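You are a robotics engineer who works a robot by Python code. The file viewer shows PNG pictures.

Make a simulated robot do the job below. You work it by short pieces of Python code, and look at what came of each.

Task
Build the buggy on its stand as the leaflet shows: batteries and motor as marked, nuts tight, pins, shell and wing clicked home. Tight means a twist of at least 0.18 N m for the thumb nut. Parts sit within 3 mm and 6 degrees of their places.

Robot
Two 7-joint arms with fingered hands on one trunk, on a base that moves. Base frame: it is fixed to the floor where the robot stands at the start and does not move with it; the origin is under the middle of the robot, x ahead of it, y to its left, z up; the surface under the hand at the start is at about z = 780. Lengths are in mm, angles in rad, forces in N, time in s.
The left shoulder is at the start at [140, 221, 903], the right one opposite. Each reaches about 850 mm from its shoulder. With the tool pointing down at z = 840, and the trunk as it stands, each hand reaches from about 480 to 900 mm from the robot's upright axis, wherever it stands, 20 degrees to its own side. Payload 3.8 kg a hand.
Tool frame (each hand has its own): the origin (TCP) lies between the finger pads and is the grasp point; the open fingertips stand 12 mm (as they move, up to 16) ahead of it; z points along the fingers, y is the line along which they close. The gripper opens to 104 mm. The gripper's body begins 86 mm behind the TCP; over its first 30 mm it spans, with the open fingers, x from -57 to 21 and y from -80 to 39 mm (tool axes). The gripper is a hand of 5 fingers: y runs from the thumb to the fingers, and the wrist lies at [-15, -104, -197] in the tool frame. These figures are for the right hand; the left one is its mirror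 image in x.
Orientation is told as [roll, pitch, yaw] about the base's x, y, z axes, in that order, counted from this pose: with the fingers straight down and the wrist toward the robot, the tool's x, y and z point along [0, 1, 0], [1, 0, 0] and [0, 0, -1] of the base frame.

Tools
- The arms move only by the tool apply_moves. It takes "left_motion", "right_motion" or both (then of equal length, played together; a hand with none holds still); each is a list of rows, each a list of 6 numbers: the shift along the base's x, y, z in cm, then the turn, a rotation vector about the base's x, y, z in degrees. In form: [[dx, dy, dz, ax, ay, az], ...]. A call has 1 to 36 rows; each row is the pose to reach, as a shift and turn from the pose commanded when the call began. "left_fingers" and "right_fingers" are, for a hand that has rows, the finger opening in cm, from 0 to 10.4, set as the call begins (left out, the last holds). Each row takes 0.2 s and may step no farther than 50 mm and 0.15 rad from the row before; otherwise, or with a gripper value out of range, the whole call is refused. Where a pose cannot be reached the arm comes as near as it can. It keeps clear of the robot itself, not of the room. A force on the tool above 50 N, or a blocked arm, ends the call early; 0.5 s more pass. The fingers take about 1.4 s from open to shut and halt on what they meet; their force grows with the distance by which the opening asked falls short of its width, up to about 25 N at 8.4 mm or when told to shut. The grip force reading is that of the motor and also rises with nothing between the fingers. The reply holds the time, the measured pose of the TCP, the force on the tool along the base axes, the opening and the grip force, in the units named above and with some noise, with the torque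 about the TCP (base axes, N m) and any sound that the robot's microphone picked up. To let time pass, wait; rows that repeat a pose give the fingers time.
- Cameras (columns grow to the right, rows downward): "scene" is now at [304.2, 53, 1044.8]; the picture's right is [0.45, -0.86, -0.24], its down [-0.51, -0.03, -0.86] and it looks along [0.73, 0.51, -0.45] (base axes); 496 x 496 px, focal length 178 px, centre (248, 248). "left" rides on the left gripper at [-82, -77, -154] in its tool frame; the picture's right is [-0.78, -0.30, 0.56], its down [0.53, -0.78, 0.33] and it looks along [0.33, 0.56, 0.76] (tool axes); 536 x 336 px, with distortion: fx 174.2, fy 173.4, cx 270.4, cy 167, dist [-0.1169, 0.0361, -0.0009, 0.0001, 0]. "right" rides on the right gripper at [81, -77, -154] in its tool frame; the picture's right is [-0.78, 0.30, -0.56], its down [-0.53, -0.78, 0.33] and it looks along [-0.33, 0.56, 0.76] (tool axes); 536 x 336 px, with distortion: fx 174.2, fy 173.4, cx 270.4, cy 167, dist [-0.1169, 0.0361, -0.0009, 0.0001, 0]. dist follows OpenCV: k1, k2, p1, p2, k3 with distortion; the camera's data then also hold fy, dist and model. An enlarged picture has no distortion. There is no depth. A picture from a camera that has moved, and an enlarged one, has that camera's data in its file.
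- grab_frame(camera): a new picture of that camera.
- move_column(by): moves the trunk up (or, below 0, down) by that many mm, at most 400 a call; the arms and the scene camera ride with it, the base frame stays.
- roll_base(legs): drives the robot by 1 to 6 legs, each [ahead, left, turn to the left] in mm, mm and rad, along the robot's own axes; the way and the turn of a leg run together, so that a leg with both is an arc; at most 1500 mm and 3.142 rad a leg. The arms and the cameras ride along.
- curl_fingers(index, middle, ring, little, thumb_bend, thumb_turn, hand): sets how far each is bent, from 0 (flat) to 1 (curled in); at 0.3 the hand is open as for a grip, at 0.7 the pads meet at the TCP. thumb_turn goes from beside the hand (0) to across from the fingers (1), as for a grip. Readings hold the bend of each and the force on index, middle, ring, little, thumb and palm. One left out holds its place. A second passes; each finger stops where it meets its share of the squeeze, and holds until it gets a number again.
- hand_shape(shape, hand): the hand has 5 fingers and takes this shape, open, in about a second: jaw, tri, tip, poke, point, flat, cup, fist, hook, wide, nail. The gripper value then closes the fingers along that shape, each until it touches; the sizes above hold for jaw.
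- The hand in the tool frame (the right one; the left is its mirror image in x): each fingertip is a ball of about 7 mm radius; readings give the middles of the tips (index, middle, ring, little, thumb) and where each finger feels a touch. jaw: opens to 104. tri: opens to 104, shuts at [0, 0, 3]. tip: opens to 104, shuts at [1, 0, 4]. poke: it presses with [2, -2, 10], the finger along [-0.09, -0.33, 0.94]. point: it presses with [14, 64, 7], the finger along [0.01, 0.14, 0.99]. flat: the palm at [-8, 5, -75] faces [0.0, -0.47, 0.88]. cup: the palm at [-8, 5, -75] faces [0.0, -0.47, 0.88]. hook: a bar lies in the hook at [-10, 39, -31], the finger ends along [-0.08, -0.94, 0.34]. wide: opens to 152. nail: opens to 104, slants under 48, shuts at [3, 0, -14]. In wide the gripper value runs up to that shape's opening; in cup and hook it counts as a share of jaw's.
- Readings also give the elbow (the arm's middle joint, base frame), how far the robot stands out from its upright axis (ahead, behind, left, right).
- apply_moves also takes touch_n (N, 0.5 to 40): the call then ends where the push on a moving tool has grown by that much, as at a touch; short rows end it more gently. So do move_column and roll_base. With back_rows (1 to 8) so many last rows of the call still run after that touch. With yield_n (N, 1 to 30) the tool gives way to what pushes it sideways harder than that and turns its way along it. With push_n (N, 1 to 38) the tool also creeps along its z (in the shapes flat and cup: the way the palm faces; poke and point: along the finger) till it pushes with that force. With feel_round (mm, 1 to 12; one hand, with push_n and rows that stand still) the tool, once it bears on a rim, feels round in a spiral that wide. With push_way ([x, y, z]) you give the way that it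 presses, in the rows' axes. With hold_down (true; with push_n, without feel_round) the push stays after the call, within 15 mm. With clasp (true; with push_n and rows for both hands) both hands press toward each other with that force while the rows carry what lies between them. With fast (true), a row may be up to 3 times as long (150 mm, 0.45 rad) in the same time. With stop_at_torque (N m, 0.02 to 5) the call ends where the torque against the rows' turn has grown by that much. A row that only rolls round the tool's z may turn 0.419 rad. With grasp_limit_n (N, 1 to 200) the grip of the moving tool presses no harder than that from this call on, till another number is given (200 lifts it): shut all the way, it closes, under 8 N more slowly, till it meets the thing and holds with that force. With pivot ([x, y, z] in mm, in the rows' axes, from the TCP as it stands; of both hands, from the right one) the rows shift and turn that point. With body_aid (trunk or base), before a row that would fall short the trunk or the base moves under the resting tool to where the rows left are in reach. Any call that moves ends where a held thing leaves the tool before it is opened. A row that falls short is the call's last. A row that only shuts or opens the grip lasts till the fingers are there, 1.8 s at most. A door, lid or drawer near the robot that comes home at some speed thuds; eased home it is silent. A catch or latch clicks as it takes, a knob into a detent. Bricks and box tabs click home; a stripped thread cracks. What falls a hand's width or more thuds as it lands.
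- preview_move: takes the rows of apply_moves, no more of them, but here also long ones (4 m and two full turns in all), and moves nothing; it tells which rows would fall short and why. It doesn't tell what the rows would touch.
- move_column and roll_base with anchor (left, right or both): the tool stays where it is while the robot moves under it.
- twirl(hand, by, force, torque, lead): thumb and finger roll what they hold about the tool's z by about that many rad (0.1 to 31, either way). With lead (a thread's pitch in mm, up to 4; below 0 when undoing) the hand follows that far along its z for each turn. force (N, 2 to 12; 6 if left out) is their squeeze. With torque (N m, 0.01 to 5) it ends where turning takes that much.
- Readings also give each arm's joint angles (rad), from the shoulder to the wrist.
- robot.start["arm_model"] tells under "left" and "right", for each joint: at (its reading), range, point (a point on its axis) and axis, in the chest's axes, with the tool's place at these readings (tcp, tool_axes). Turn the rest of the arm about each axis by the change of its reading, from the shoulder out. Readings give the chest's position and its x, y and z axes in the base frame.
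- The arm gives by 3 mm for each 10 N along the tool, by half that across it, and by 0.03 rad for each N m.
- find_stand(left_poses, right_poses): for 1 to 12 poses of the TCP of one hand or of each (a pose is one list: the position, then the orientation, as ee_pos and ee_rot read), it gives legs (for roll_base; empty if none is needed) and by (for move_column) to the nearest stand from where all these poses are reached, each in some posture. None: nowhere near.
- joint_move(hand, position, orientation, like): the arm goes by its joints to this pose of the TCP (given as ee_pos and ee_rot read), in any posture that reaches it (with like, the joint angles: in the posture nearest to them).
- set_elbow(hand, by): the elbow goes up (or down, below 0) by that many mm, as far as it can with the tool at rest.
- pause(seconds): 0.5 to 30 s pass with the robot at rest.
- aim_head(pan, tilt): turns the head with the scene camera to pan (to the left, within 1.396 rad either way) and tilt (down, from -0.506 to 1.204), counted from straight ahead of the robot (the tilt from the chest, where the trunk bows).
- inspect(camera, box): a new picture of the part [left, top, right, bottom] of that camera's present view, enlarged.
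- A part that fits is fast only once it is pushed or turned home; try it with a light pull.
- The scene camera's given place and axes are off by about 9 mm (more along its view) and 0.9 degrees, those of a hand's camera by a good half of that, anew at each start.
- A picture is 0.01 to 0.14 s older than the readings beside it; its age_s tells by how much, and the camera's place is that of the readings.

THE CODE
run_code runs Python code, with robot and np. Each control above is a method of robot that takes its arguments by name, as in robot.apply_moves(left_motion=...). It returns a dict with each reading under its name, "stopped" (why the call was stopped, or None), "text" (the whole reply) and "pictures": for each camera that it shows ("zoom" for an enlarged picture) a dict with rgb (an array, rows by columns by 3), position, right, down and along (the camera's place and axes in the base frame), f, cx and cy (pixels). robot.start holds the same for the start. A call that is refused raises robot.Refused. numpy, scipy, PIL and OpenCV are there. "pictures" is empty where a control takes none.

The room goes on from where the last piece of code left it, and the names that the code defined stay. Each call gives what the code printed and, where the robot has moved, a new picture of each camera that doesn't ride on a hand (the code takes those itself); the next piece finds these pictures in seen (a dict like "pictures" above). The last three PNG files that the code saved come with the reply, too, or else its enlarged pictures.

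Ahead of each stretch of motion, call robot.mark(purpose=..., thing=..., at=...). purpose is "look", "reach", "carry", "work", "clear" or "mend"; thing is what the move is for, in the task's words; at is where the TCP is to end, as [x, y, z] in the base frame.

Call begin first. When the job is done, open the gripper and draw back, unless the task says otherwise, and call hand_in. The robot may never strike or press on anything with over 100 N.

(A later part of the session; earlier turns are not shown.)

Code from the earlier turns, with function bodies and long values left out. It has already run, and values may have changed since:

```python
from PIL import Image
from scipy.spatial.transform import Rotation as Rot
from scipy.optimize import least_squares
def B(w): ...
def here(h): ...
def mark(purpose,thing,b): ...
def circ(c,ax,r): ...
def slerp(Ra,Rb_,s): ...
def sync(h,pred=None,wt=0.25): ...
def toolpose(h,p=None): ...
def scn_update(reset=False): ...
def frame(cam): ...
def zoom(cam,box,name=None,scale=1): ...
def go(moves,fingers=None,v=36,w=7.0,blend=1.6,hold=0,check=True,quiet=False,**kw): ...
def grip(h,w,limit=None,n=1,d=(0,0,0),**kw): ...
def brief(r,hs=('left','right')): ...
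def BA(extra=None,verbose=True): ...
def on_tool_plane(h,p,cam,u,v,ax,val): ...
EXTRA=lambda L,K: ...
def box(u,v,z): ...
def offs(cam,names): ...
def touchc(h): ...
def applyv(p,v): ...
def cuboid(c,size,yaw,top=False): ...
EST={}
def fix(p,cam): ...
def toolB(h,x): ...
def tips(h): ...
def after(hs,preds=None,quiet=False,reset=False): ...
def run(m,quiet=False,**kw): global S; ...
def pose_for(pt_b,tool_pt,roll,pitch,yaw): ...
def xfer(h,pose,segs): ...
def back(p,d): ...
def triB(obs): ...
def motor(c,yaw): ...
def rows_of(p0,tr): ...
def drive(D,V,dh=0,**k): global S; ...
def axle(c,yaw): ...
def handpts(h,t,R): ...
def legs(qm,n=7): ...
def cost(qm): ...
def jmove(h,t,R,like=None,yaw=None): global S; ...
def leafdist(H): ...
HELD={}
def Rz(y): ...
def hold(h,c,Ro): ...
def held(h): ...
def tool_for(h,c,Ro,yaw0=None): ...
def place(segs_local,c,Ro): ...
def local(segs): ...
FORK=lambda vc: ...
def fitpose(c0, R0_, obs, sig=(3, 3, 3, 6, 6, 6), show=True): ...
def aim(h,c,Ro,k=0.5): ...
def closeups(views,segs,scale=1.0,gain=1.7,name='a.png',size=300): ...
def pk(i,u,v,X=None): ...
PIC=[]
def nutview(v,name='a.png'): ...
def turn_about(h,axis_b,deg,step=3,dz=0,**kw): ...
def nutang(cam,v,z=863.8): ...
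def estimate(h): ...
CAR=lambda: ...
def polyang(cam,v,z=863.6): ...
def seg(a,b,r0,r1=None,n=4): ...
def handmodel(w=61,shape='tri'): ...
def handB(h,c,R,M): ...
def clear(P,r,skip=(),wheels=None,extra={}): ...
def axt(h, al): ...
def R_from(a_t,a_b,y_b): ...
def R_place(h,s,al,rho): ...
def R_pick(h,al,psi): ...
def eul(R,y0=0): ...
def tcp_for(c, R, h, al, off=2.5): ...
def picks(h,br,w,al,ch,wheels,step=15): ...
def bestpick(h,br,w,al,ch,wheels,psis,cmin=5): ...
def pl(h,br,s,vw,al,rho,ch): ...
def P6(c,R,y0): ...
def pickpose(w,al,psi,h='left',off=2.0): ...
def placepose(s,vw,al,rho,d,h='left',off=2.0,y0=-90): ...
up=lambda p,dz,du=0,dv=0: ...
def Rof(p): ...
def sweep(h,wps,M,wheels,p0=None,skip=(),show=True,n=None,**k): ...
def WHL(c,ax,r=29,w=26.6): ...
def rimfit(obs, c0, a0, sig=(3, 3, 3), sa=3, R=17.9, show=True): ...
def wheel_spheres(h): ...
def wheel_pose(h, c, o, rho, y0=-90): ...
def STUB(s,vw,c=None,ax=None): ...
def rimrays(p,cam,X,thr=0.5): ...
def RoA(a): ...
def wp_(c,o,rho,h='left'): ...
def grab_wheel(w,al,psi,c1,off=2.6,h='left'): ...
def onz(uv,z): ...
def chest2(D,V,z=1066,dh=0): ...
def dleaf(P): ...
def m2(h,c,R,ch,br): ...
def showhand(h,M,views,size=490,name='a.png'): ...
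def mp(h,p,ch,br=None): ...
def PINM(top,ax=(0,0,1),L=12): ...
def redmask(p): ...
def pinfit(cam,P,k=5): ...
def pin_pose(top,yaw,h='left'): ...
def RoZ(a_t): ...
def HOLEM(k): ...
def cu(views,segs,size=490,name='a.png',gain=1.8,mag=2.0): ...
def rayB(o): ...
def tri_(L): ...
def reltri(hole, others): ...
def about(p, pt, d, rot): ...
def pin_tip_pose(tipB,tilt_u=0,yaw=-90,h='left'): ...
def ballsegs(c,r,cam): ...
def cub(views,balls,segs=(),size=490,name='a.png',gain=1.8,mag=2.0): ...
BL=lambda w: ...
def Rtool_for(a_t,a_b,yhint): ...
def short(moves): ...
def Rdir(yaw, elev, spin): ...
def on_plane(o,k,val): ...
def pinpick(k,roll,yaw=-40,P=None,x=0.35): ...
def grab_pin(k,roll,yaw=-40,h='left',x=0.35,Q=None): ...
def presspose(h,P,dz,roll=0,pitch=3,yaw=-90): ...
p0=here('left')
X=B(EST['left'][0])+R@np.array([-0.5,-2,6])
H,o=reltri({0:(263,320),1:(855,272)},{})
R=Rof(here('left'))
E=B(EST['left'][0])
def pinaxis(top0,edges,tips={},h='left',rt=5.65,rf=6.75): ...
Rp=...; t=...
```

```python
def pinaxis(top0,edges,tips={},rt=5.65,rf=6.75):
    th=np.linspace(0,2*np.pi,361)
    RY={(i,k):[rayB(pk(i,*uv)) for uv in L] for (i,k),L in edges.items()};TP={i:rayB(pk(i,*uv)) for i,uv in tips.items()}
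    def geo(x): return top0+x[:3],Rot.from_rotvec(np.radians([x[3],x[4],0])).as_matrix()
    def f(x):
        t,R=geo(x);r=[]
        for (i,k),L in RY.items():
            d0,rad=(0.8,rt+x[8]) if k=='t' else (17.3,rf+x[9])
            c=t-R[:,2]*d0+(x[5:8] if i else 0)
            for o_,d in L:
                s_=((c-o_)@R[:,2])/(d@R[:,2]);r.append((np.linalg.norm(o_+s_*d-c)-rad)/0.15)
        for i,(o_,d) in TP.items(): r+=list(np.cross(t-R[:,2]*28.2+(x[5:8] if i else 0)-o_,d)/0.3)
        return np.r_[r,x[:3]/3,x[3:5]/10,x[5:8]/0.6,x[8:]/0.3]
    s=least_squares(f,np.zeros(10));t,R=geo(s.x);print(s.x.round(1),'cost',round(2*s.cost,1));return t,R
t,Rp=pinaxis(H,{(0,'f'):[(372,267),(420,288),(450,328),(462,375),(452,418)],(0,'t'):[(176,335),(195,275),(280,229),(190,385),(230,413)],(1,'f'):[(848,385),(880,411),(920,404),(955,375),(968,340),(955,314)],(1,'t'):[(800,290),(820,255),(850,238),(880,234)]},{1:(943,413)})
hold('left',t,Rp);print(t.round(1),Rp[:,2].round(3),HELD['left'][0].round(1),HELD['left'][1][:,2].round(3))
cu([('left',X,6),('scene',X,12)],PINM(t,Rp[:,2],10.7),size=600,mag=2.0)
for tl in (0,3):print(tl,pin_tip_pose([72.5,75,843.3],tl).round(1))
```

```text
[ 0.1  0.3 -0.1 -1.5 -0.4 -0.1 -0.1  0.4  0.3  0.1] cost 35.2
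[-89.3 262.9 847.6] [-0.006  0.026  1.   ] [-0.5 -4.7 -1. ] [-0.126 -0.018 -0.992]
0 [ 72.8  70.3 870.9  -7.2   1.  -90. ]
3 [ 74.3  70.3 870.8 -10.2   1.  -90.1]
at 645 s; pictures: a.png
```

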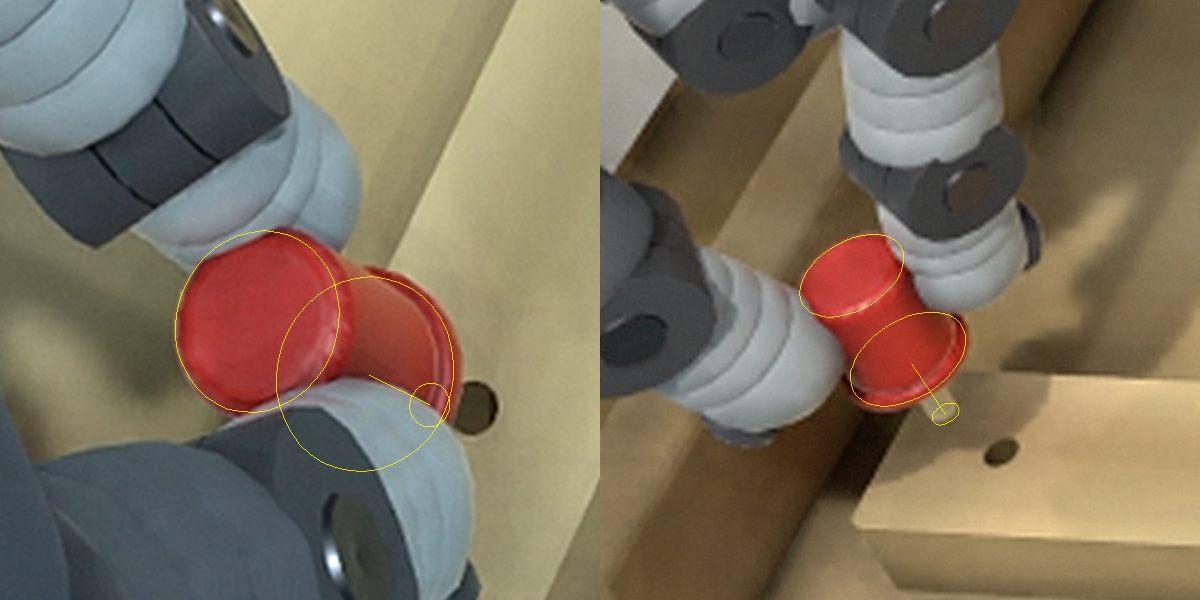

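```python
T=pin_tip_pose([72.8,75,849.5],0);p0=here('left')
wps=[up(p0,34,6,-12),np.array([30,140,905,-7.5,0.5,-75.]),up(T,26),T]
M=handmodel(10,'tip')
b=sweep('left',wps,M,[],skip=('pins',),blend=10)
print(short({'left':wps}))
assert b[0]>2
mark('carry','pin',T[:3])
go({'left':wps},v=26,w=5,blend=2.0)
t,Rp=held('left');print(t.round(1))
X=np.array([72.5,75,848])
cu([('left',X,6),('scene',X+[0,0,8],10)],PINM(t,Rp[:,2],10.7)+[circ(np.array([72.5,75,836.3]),[0,0,1],1.7)],size=660,mag=2.0)
```

```text
least clearance (-8.6, 'leaf', 55, [-44.0, 213.0, 888.0, -8.0, 0.0, -51.0])
ok
Traceback (most recent call last):
  File "code244", line 6, in <module>
    assert b[0]>2
           ^^^^^^
AssertionError
at 645 s; pictures: scene
```

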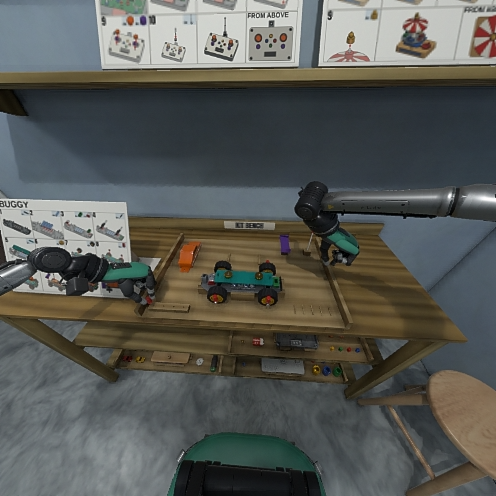

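```python
wps=[up(p0,30,0,-14),np.array([-35,135,905,-7.5,0.5,-58.]),np.array([40,82,908,-7.3,0.8,-82.]),up(T,26),T]
b=sweep('left',wps,M,[],skip=('pins',),blend=10)
print(short({'left':wps}))
assert b[0]>2
mark('carry','pin',T[:3])
go({'left':wps},v=26,w=5,blend=2.0)
t,Rp=held('left');print(t.round(1))
X=np.array([72.5,75,848])
cu([('left',X,6),('scene',X+[0,0,8],10)],PINM(t,Rp[:,2],10.7)+[circ(np.array([72.5,75,836.3]),[0,0,1],1.7)],size=660,mag=2.0)
```

```text
least clearance (5.3, 'FL', 8, [73.0, 70.0, 877.0, -7.0, 1.0, -90.0])
ok
t 648.5 stopped=None
 left B[73.7, 70.5, 875.9] F[-0.5, -0.1, -0.8] T[-0.01, -0.01, -0.02] w6.8 g3.5 ff[3.2, 0.0, 0.1, 0.1, 3.2] q[1.3, 0.3, -0.8, 0.8, 1.4, -1.6, -1.2]
 left_touch: [[-1.0, 5.2, 4.6], -, -, -, [-0.9, -7.0, 2.8]]
  cmd left [73.1, 70.3, 877.2, -7.3, 1.0, -90.0] est-cmd [0.6, 0.0, -0.3] tips [-1.6, 9.9, 4.4] [0.1, -13.7, 3.2]
[ 73.3  75.  878. ]
at 648 s; pictures: scene, a.png
```

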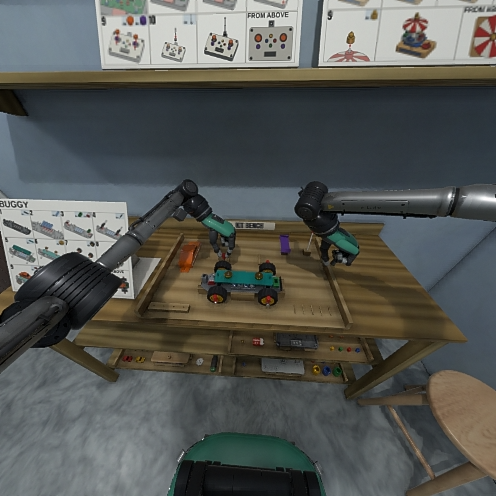

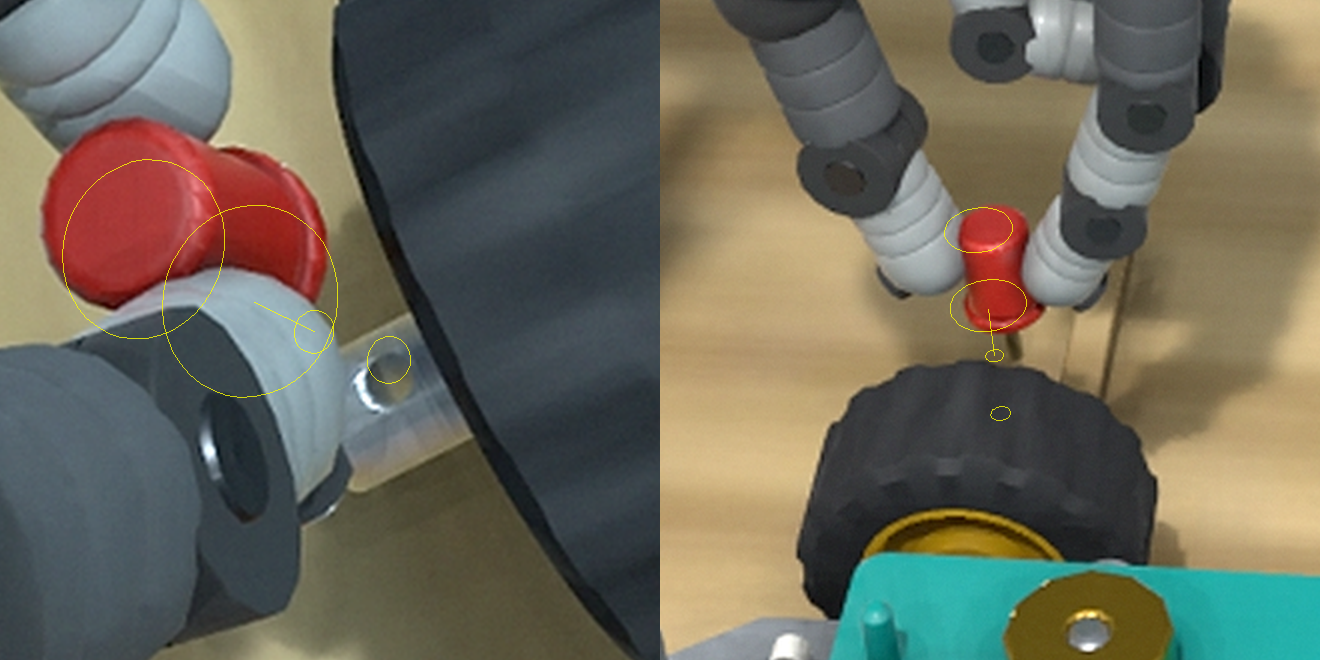

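```python
H,_=reltri({0:(125,212),1:(993,226)},{})
t,Rp=pinaxis(H,{(0,'t'):[(43,230),(60,160),(100,122),(150,120),(70,285),(105,305)],(0,'f'):[(240,147),(285,170),(315,210),(326,260),(317,298)],(1,'t'):[(961,228),(975,209),(1005,207),(1027,222)],(1,'f'):[(966,308),(980,328),(1010,333),(1040,317)]},{1:(1016,356)})
hold('left',t,Rp);print(t.round(1),Rp[:,2].round(3),'tip',(t-Rp[:,2]*28.7).round(1))
for z in (835.5,836.3,837): print(z,on_plane(pk(0,386,376),2,z).round(1))
X=np.array([72.5,75,842])
cu([('left',X,8),('scene',X+[0,0,14],14)],PINM(t,Rp[:,2],10.7),size=660,mag=2.0,gain=2.2)
```

```text
hole [ 73.4  72.6 878.9] [0.1, 0.1]
[-0.1  0.1  0.7 -2.7  0.4 -0.5 -0.2 -0.1  0.3  0.3] cost 57.2
[ 73.3  72.6 879.5] [0.007 0.047 0.999] tip [ 73.1  71.3 850.9]
835.5 [ 73.4  75.8 835.5]
836.3 [ 73.1  76.  836.3]
837 [ 73.   76.2 837. ]
at 648 s; pictures: a.png
```

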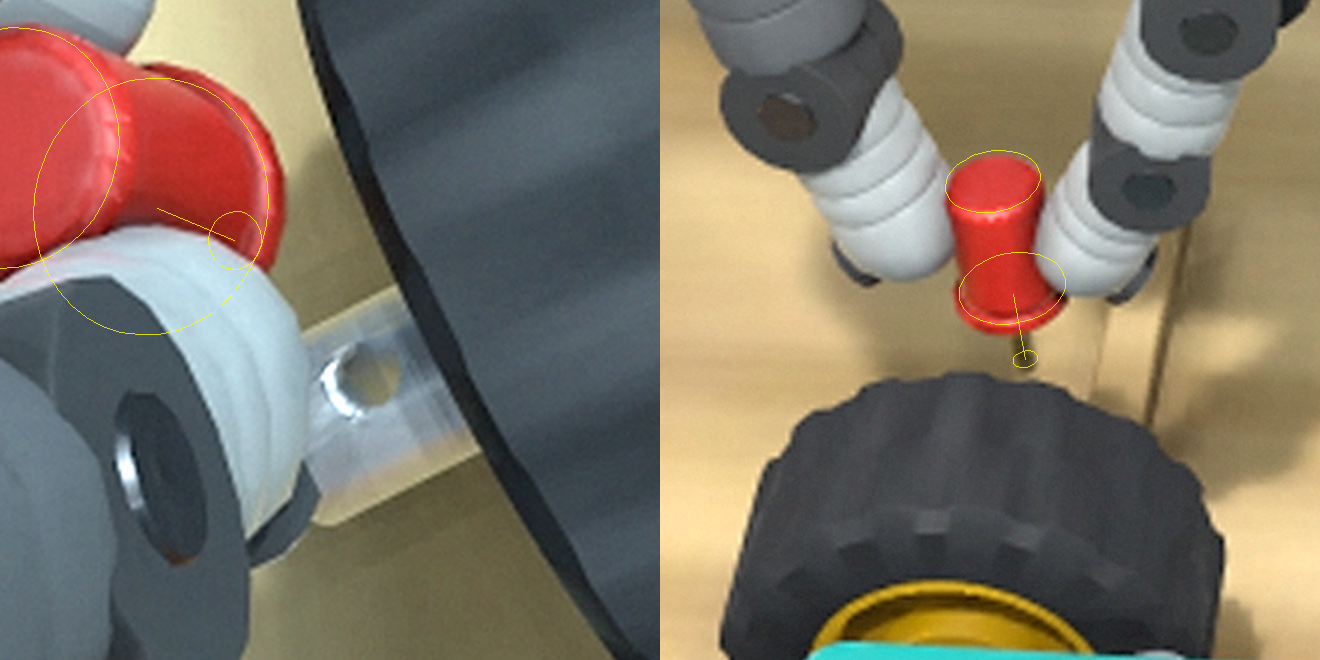

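```python
# remember features on the stub and wheel, to track the hole after the move
FE={'edgeA':on_plane(pk(0,350,309),2,833.0),'edgeB':on_plane(pk(0,420,485),2,829.0),'hole':on_plane(pk(0,361,378),2,836.3)}
print({k:v.round(1) for k,v in FE.items()})
PICold=list(PIC)
tip=np.array([73.1,71.3,849.9]);d=FE['hole']+[0,0,2.5]-tip;print(d.round(1))
p0=here('left');T=about(p0,tip,d,[2.7,-0.4,0]);print(T.round(1))
Tm=about(p0,tip,d*[1,1,0.25],[2.7,-0.4,0])
go({'left':[Tm,T]},v=4,w=1.5,blend=0.8)
t,Rp=held('left');print(t.round(1),(t-Rp[:,2]*29.7).round(1))
cu([('left',X,8),('scene',X+[0,0,14],14)],PINM(t-[0,0,1],Rp[:,2],10.7)+[circ(FE['hole'],[0,0,1],1.7)],size=660,mag=2.0,gain=2.2)
```

```text
{'edgeA': array([ 73.5,  71.5, 833. ]), 'edgeB': array([ 74.6,  80.9, 829. ]), 'hole': array([ 73.5,  76.3, 836.3])}
[  0.4   5.  -11.1]
[ 73.3  74.  866.   -6.9   3.7 -89.9]
t 649.8 stopped=None
 left B[73.0, 73.0, 865.2] F[-0.4, -0.5, 0.6] T[0.01, -0.0, 0.01] w6.8 g2.9 ff[3.1, 0.1, 0.0, 0.0, 3.2] q[1.3, 0.3, -0.8, 0.8, 1.4, -1.6, -1.2]
 left_touch: [[-0.7, 4.7, 5.6], -, -, -, [-1.9, -6.6, 3.0]]
  cmd left [73.2, 74.0, 866.1, -6.9, 3.7, -89.9] est-cmd [0.1, -0.2, -0.4] tips [-1.6, 9.9, 4.4] [0.1, -13.7, 3.2]
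[ 73.   75.9 868.5] [ 72.9  75.9 838.8]
at 650 s; pictures: scene, a.png
```

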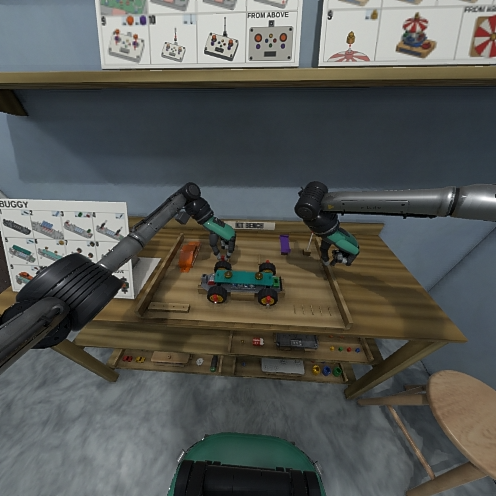

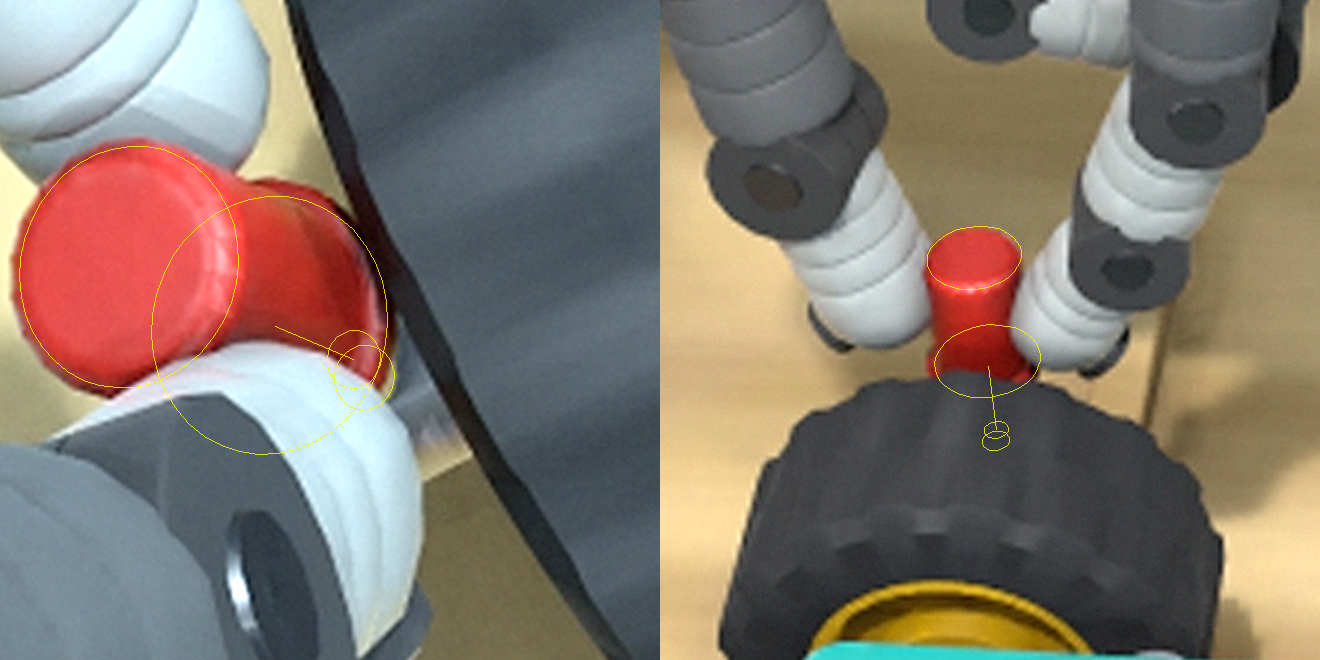

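```python
mark('work','pin',[73.3,74,856])
go({'left':[up(here('left'),-10,0.2,0.1)]},v=1.8,touch_n=3.2)
t,Rp=held('left');print(t.round(1),(t-Rp[:,2]*29.7).round(1))
cu([('left',X,8),('scene',X+[0,0,14],14)],PINM(t-[0,0,1],Rp[:,2],10.7)+[circ(FE['hole'],[0,0,1],1.7)],size=660,mag=2.0,gain=2.2)
```

```text
t 651.9 stopped=None
 left B[72.5, 73.5, 856.4] F[-0.0, -0.2, 1.4] T[-0.02, -0.01, 0.0] w7.3 g3.2 ff[3.0, 0.0, 0.0, 0.0, 2.3] q[1.3, 0.3, -0.8, 0.8, 1.4, -1.6, -1.2]
 left_touch: [[-1.2, 4.4, 5.3], -, -, -, [-1.1, -7.4, 2.9]]
  cmd left [73.4, 74.1, 856.0, -6.9, 3.7, -89.9] est-cmd [-0.1, -0.4, 0.2] tips [-1.6, 8.9, 4.0] [0.0, -11.8, 2.0]
[ 72.9  75.9 859. ] [ 72.8  75.9 829.3]
at 652 s; pictures: scene, a.png
```

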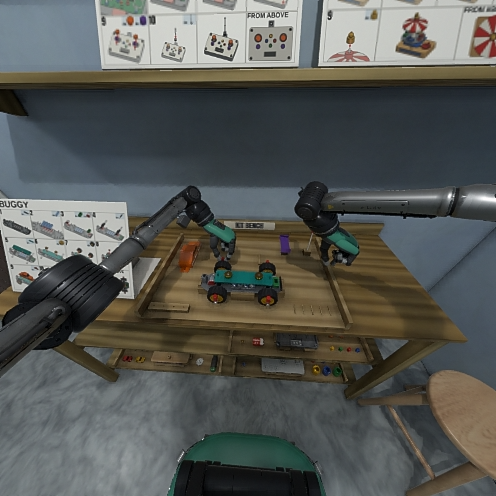

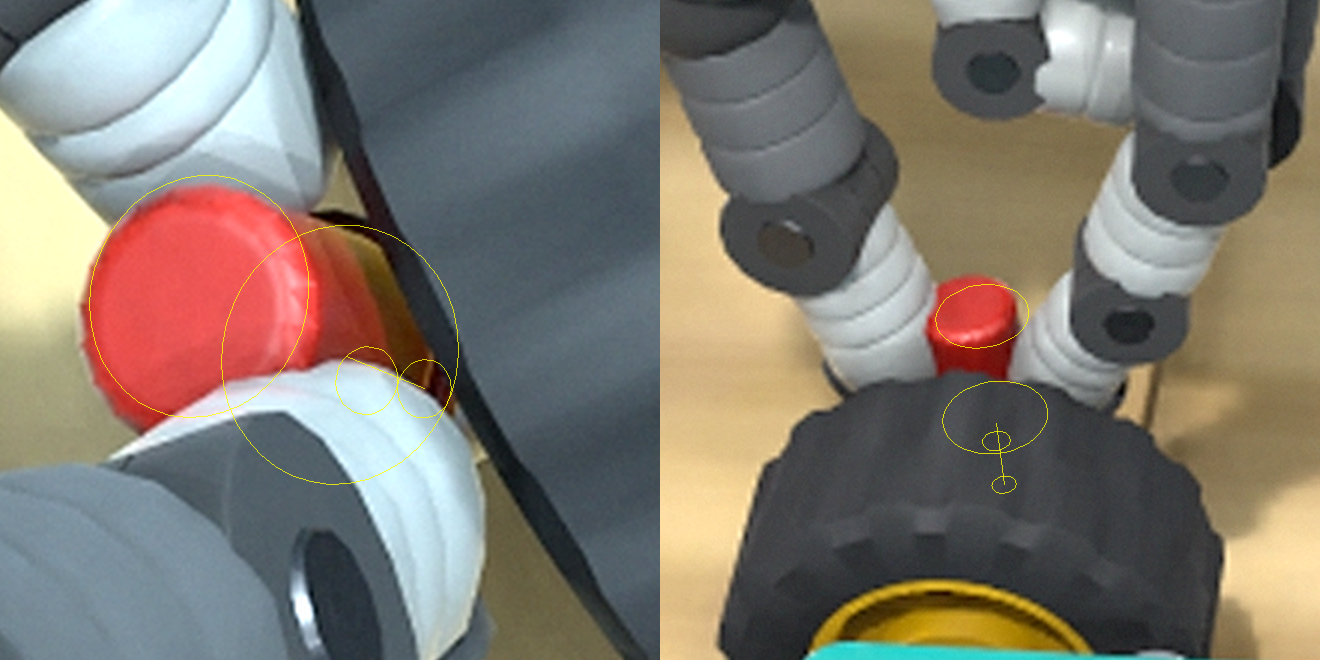

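```python
H,_=reltri({0:(196,308),1:(972,307)},{})
t,Rp=pinaxis(H,{(0,'t'):[(80,310),(105,225),(150,195),(205,184),(260,195),(100,385),(135,425)],(0,'f'):[(315,211),(355,215),(385,235)],(1,'t'):[(929,315),(942,285),(975,277),(1005,283),(1016,302)]})
print(t.round(1),Rp[:,2].round(3),'at hole level',(t-Rp[:,2]*(t[2]-835)/Rp[2,2]).round(1))
cu([('left',X+[0,0,6],6),('right',X,3)],[],size=660,mag=2.0,gain=3.0)
```

```text
hole [ 72.6  77.  859.7] [0.03, 0.03]
[-0.  -0.   1.3 -3.1 -2.2 -0.3  0.  -0.5 -0.   0.1] cost 33.1
[ 72.6  77.  861. ] [-0.039  0.054  0.998] at hole level [ 73.6  75.6 835. ]
at 652 s; pictures: a.png
```

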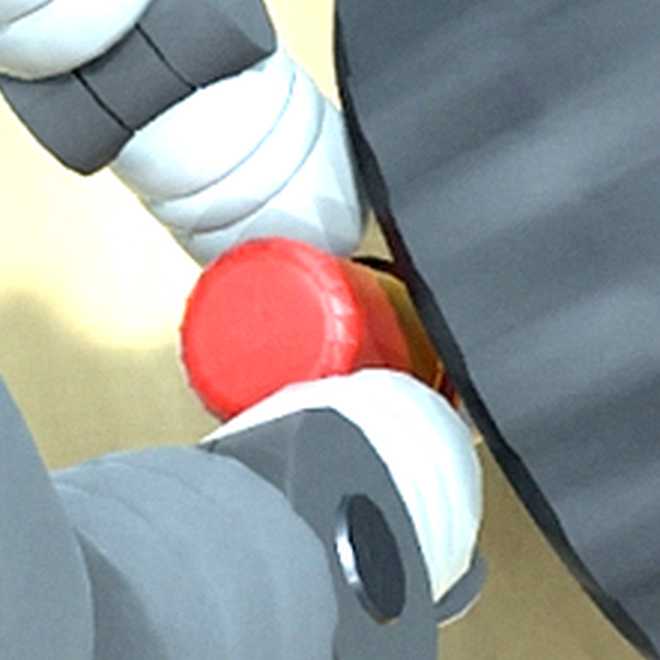

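```python
mark('clear','pin',[73.4,74,876])
grip('left',19,limit=200)
go({'left':[up(here('left'),20)]},v=12)
cu([('left',X+[0,0,6],6),('scene',X+[0,0,14],14),('scene',np.array([-75.8,-74,848]),14)],[],size=560,mag=1.7,gain=2.0)
PF=np.array([73.3,76.3,859.5]);PN=np.array([-75.8,-74.3,859.5])
print(presspose('left',PF,2.5,-5).round(1),presspose('right',PN,2.5,3).round(1))
```

```text
t 653.4 stopped=None
 left B[72.3, 73.9, 855.9] F[-0.5, 0.1, -0.7] T[0.02, 0.04, 0.01] w19.1 g0.1 ff[0.0, 0.0, 0.0, 0.0, 0.0] q[1.3, 0.3, -0.8, 0.8, 1.4, -1.6, -1.2]
 left_mean force: [0.15, -0.34, 0.51] | right_mean force: [0.13, 0.03, 0.18]
  cmd left [73.4, 74.0, 856.0, -7.0, 3.7, -89.9] est-cmd [-0.2, -0.1, -0.1] tips [-0.9, 15.4, 3.8] [-0.3, -17.0, 2.4]
t 654.7 stopped=None
 left B[73.8, 73.7, 877.3] F[-0.4, -0.0, -0.1] T[-0.04, -0.03, -0.04] w19.2 g0.1 ff[0.0, 0.1, 0.0, 0.0, 0.0] q[1.3, 0.3, -0.8, 0.8, 1.4, -1.6, -1.1]
  cmd left [73.4, 74.0, 876.0, -7.0, 3.7, -89.9] est-cmd [0.3, 0.2, 0.7] tips [-0.9, 15.4, 3.8] [-0.3, -17.0, 2.4]
[ 74.8  84.9 874.2  -5.    3.  -90. ] [-76.8 -65.2 875.3   3.    3.  -90. ]
at 655 s; pictures: scene, a.png
```

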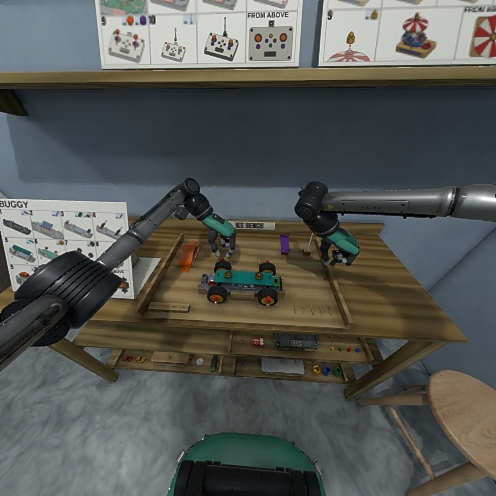

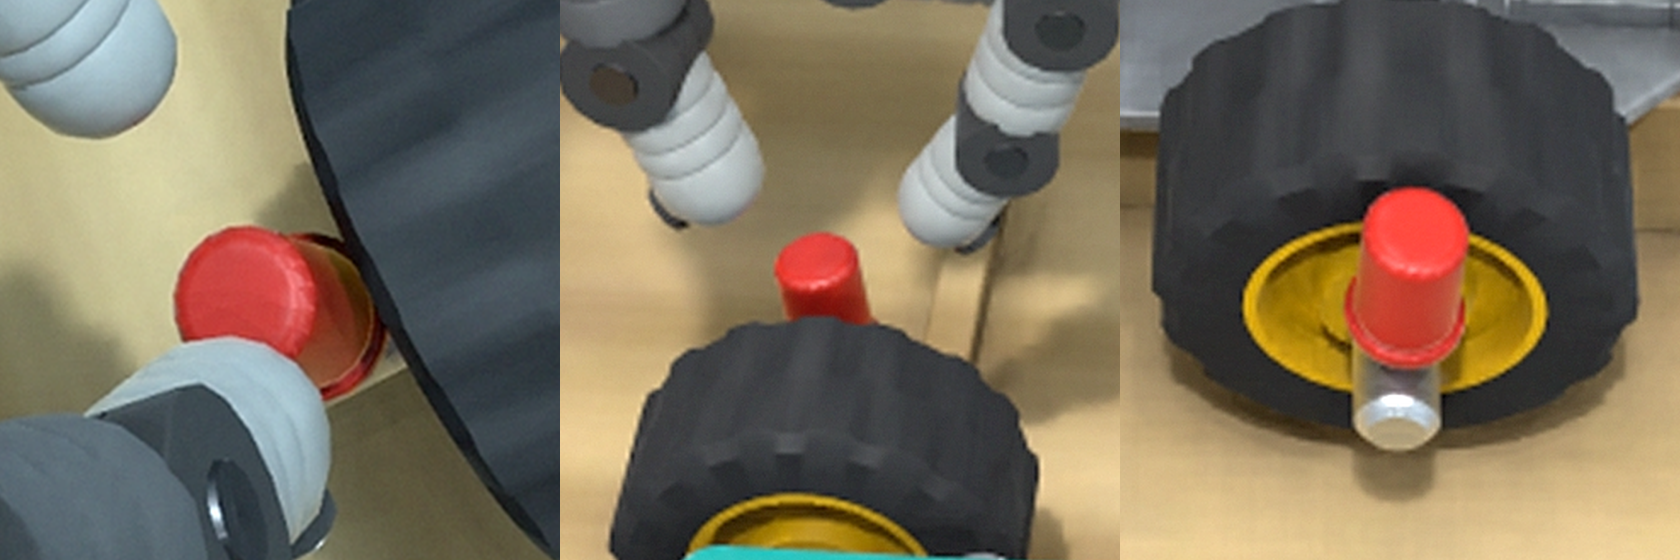

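```python
PF,_=reltri({0:(243,296),1:(816,260)},{})
PN=on_plane(pk(2,1416,225),2,859.5);print(PN.round(1))
PN[0]=np.clip(PN[0],-77,-75)
TL=presspose('left',PF,4,-5);TR=presspose('right',PN,4,3)
pl=here('left');pr=here('right')
wr=[np.array([-50,-130,905,2,2,-88.]),up(TR,16),TR]
wl=[up(pl,2,0.5,3),up(TL,3),TL]
b=sweep('right',wr,handmodel(3.5,'tip'),[],blend=10);b2=sweep('left',wl,handmodel(3.5,'tip'),[],blend=3)
print(short({'left':wl,'right':wr}),TL.round(1),TR.round(1))
assert b[0]>3 and b2[0]>3
mark('reach','pins',TL[:3])
go({'left':wl,'right':wr},fingers={'left':3.5},v=24,blend=1.6,hold=1)
cu([('left',PF,6),('scene',PF,14),('right',PN,6),('scene',PN,14)],[],size=450,mag=1.5,gain=2.0)
```

```text
hole [ 72.6  78.2 859.7] [0.16, 0.16]
[-76.2 -74.9 859.5]
least clearance (5.0, 'NR', 8, [-77.0, -66.0, 877.0, 3.0, 3.0, -90.0])
least clearance (4.6, 'FL', 8, [74.0, 75.0, 876.0, -7.0, 4.0, -90.0])
Traceback (most recent call last):
  File "code251", line 9, in <module>
    print(short({'left':wl,'right':wr}),TL.round(1),TR.round(1))
          ~~~~~^^^^^^^^^^^^^^^^^^^^^^^^
  File "code209", line 4, in short
    t=robot.preview_move(**out)['text'].split('\n')[0];return 'ok' if 'every row' in t else t[23:110]
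      ~~~~~~~~~~~~~~~~~~^^^^^^^
Refused: give rows for one hand, or as many for the one as for the other
at 655 s; pictures: none, as the robot has not moved
```

```python
mark('reach','pins',TL[:3])
go({'left':wl,'right':wr},fingers={'left':3.5},v=24,blend=1.6,hold=1)
cu([('left',PF,6),('scene',PF,14),('right',PN,6),('scene',PN,14)],[],size=450,mag=1.5,gain=2.0)
```

```text
t 657.5 stopped=None
 left B[74.9, 86.8, 877.2] F[-0.4, 0.6, -0.1] T[-0.02, -0.02, -0.02] w4.3 g0.1 ff[0.0, 0.0, 0.0, 0.1, 0.0] q[1.3, 0.3, -0.8, 0.9, 1.4, -1.6, -1.2]
 right B[-76.8, -66.0, 876.2] F[0.4, -0.2, -0.2] T[-0.01, 0.0, -0.04] w4.5 g0.1 ff[0.1, 0.1, 0.0, 0.0, 0.0] q[1.9, 0.1, -2.0, 1.6, -1.5, 1.8, -0.1]
  cmd left [74.1, 87.0, 875.9, -5.0, 3.1, -90.0] est-cmd [0.6, -0.1, 0.7] tips [-1.0, 8.2, 3.8] [0.1, -9.4, 3.7]
  cmd right [-78.0, -65.7, 876.2, 3.1, 3.1, -90.0] est-cmd [0.6, -0.3, -0.1] tips [1.0, 9.4, 3.9] [0.1, -8.8, 3.4]
at 658 s; pictures: scene, a.png
```

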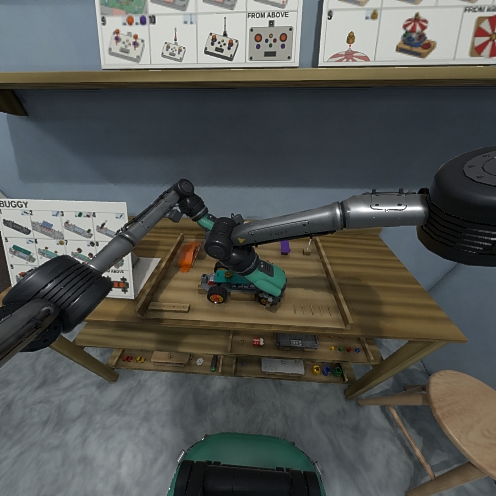

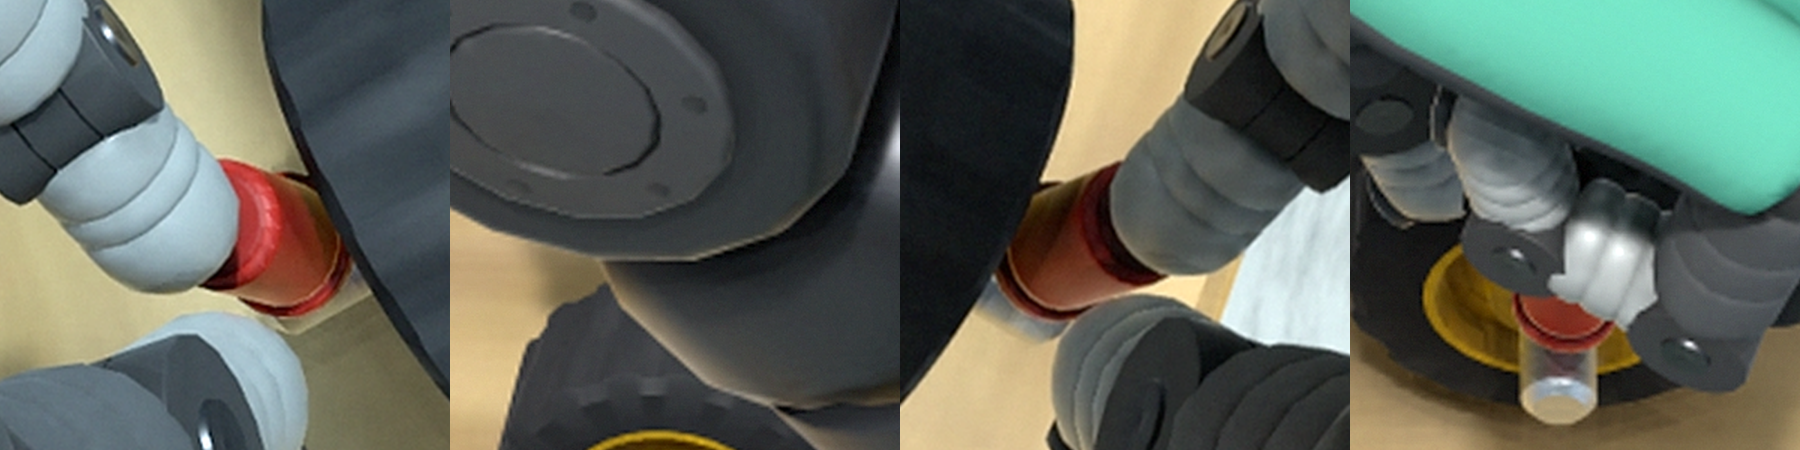

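```python
mark('work','pins',up(here('left'),-12)[:3])
go({'left':[up(here('left'),-6.3,-0.3,0)],'right':[up(here('right'),-5.7,0.2,0)]},v=1.6,hold=2)
cu([('left',PF,6),('right',PN,6),('scene',PN,14)],[],size=500,mag=1.5,gain=2.0)
```

```text
t 659.6 stopped=None
 left B[73.4, 86.3, 872.4] F[-0.3, 1.1, 5.5] T[-0.06, 0.03, 0.01] w3.6 g0.0 ff[4.4, 0.1, 0.1, 0.0, 0.0] q[1.3, 0.3, -0.8, 0.9, 1.4, -1.6, -1.2]
 right B[-78.3, -67.0, 871.3] F[0.8, 0.4, 3.8] T[-0.03, -0.01, 0.01] w4.4 g0.1 ff[4.5, 0.1, 0.0, 0.0, 0.1] q[1.9, 0.1, -2.0, 1.6, -1.5, 1.8, -0.1]
 left_mean force: [-0.81, 0.0, 4.07] | left_touch: [[-4.4, 10.3, 12.3], -, -, -, -] | right_mean force: [0.97, -0.15, 3.69] | right_touch: [[3.9, 11.3, 12.2], -, -, -, -]
  cmd left [73.8, 87.1, 869.8, -4.9, 3.1, -90.0] est-cmd [0.2, -0.6, 2.6] tips [-1.0, 8.6, 4.9] [0.1, -9.4, 3.7]
  cmd right [-77.8, -65.7, 870.5, 3.2, 3.1, -90.0] est-cmd [-0.1, -0.7, 0.8] tips [1.0, 9.4, 3.9] [0.1, -8.8, 3.4]
at 660 s; pictures: scene, a.png
```

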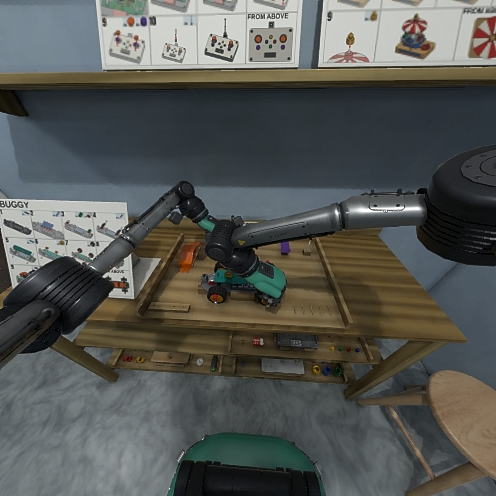

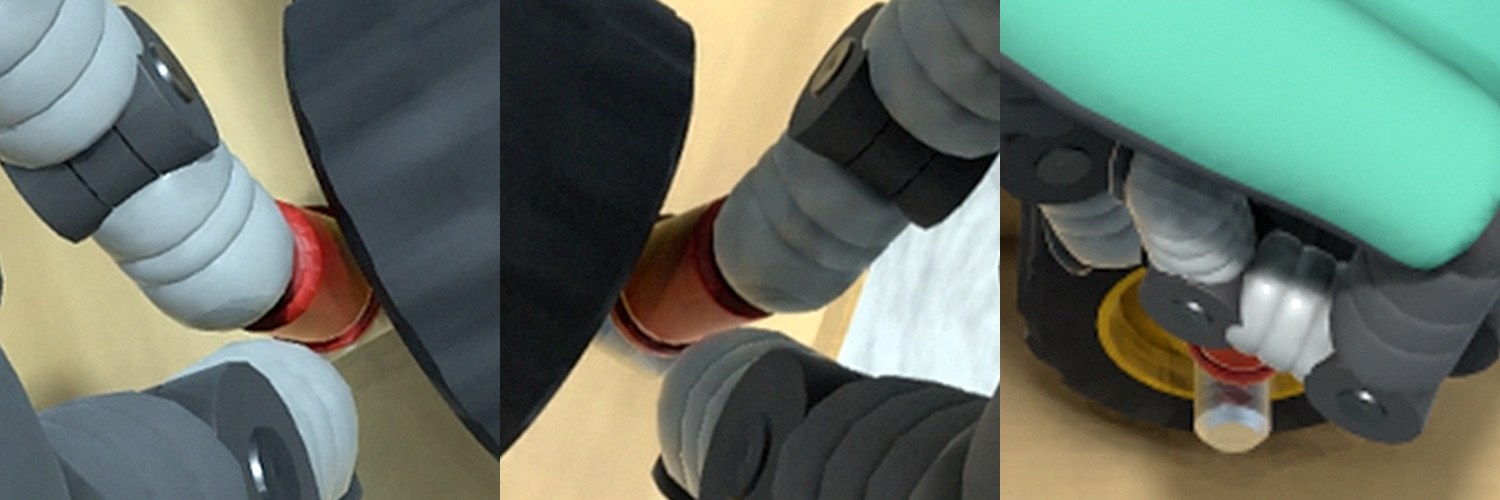

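```python
go({'left':[up(here('left'),-6.5,0,-2.8)],'right':[up(here('right'),-6.8,0,-2.0)]},v=1.6,hold=2)
cu([('left',PF,6),('right',PN,6),('scene',PN,14)],[],size=500,mag=1.5,gain=2.0)
```

```text
t 661.5 stopped=None
 left B[73.6, 85.0, 867.4] F[-0.8, -0.3, 6.4] T[-0.09, 0.02, 0.0] w3.9 g0.1 ff[6.2, 0.0, 0.0, 0.0, 0.1] q[1.3, 0.3, -0.8, 0.9, 1.4, -1.6, -1.2]
 right B[-77.8, -68.2, 865.2] F[1.0, 0.3, 5.8] T[-0.1, -0.03, -0.02] w4.4 g0.0 ff[6.0, 0.0, 0.0, 0.1, 0.1] q[1.9, 0.1, -2.0, 1.6, -1.5, 1.8, -0.1]
 left_mean force: [-0.31, -0.22, 6.34] | left_touch: [[-3.8, 11.1, 11.5], -, -, -, -] | right_mean force: [0.82, 0.57, 6.01] | right_touch: [[4.2, 11.4, 11.7], -, -, -, -] | heard: snap, snap
  cmd left [73.8, 84.4, 863.2, -4.9, 3.1, -90.0] est-cmd [-0.3, 0.1, 3.7] tips [-0.6, 9.4, 3.3] [0.1, -9.4, 3.7]
  cmd right [-77.8, -67.8, 863.7, 3.2, 3.1, -90.0] est-cmd [0.5, -0.9, 2.4] tips [1.7, 7.5, 4.3] [0.1, -8.8, 3.4]
at 662 s; pictures: scene, a.png
```

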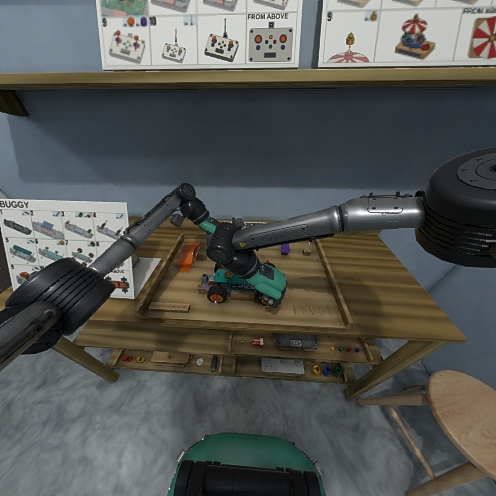

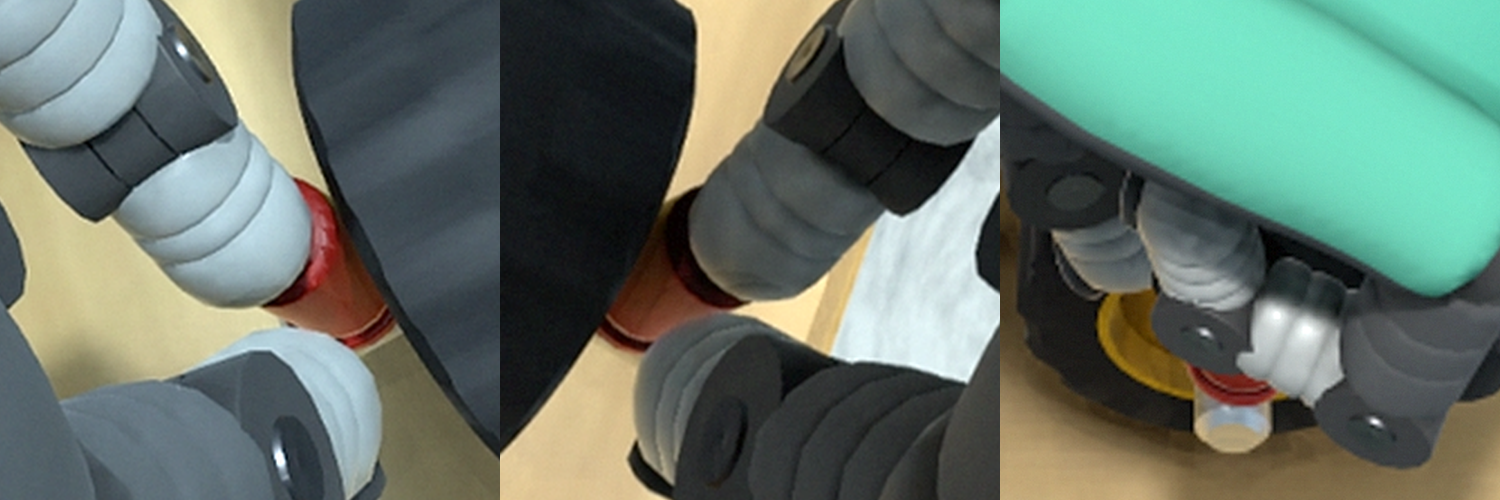

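```python
mark('clear','pins',up(here('left'),35)[:3])
go({'left':[up(here('left'),9,0,1.5),up(here('left'),40,0,2)],'right':[up(here('right'),8,0,1),up(here('right'),40,0,1)]},v=10)
segs=[circ(np.array([73.3,76.2,854.4]),[0,0,1],5.5),circ(np.array([-76.8,74.8,854.4]),[0,0,1],5.5),circ(np.array([-76.2,-74.9,854.4]),[0,0,1],5.5),circ(np.array([73,-74.8,854.4]),[0,0,1],5.5)]
cu([('left',np.array([73,76,850]),6),('right',np.array([-76,-75,848]),6),('scene',np.array([-76,-75,845]),14),('scene',np.array([-76,75,845]),14)],segs,size=450,mag=1.5,gain=2.0)
p=frame('left');Image.fromarray(p['rgb']).resize((1072,672),Image.LANCZOS).save('l.png')
```

```text
t 663.1 stopped=None
 left B[72.4, 86.6, 903.3] F[-0.5, -0.1, 0.1] T[0.01, 0.01, 0.0] w5.7 g0.1 ff[0.1, 0.1, 0.0, 0.1, 0.1] q[1.3, 0.3, -0.8, 0.9, 1.4, -1.6, -1.1]
 right B[-77.6, -67.6, 903.1] F[-0.3, -0.7, 0.2] T[-0.04, -0.02, 0.01] w6.0 g0.0 ff[0.1, 0.0, 0.0, 0.1, 0.1] q[2.0, 0.2, -1.9, 1.6, -1.5, 1.8, -0.2]
  cmd left [73.8, 86.5, 903.2, -4.9, 3.1, -90.0] est-cmd [-0.3, -0.3, 0.2] tips [-0.6, 9.4, 3.3] [0.1, -9.4, 3.7]
  cmd right [-77.8, -66.9, 903.7, 3.1, 3.2, -90.0] est-cmd [0.2, -0.4, -0.3] tips [0.8, 8.6, 4.3] [0.1, -8.8, 3.4]
at 663 s; pictures: scene, a.png, l.png
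```

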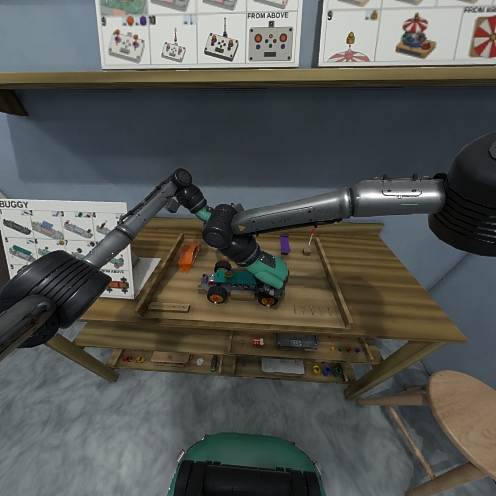

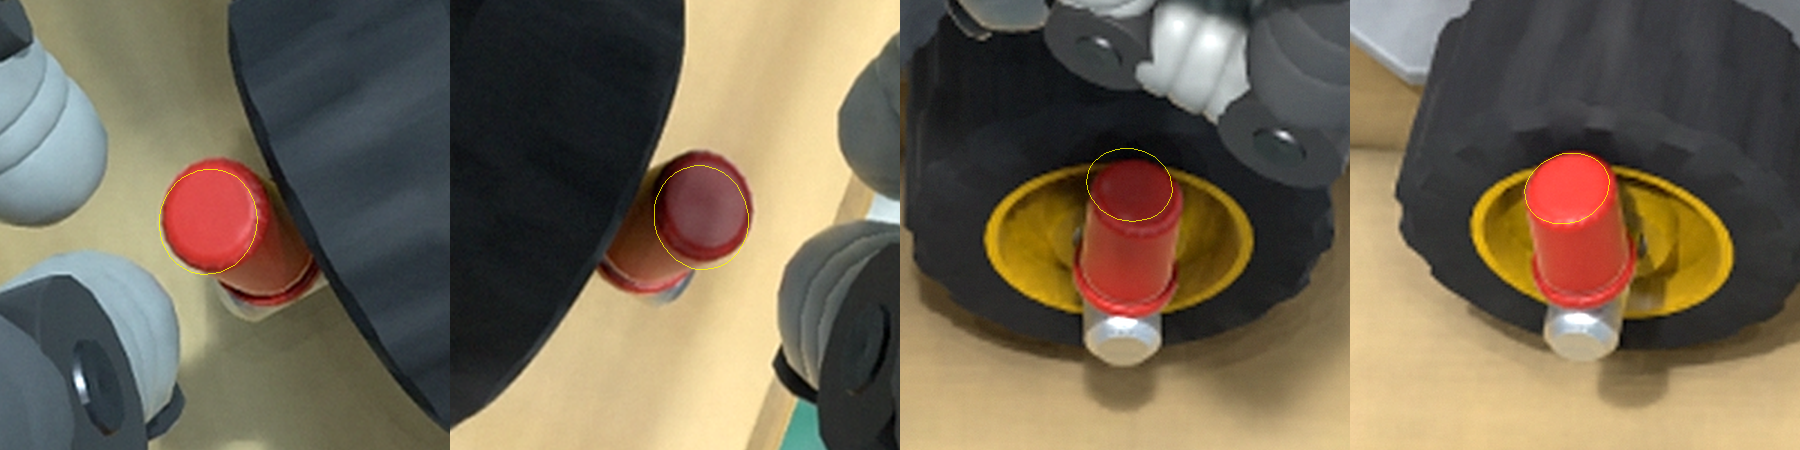

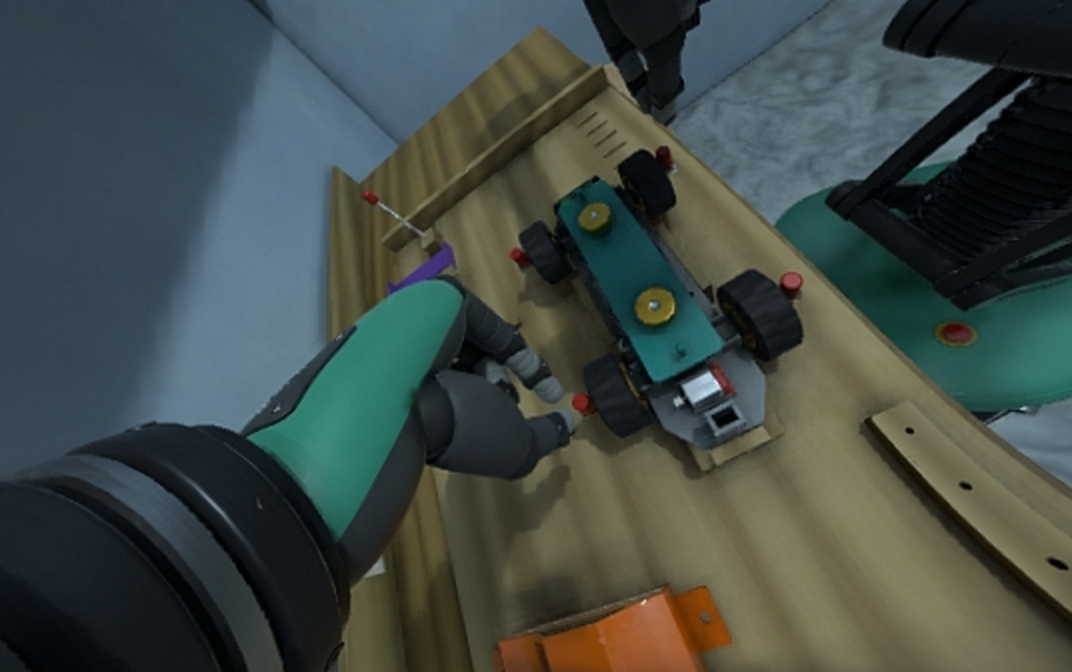

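```python
cu([('scene',np.array([150,224,812]),6),('scene',np.array([196,-146,825]),9),('scene',np.array([187,-239,855]),7)],[],size=620,mag=1.25,gain=1.8,name='a.png')
PA=list(PIC)
cu([('left',np.array([110,200,812]),2.5),('left',np.array([196,-146,825]),6),('right',np.array([196,-146,825]),6)],[],size=620,mag=1.3,gain=2.2,name='b.png')
import glob,os
print(sorted(glob.glob('*.png'),key=os.path.getmtime)[-60:])
```

```text
['scene.png', 'left.png', 'right.png', 'c.png', 'l.png', 'a.png', 'b.png']
at 663 s; pictures: a.png, b.png
```

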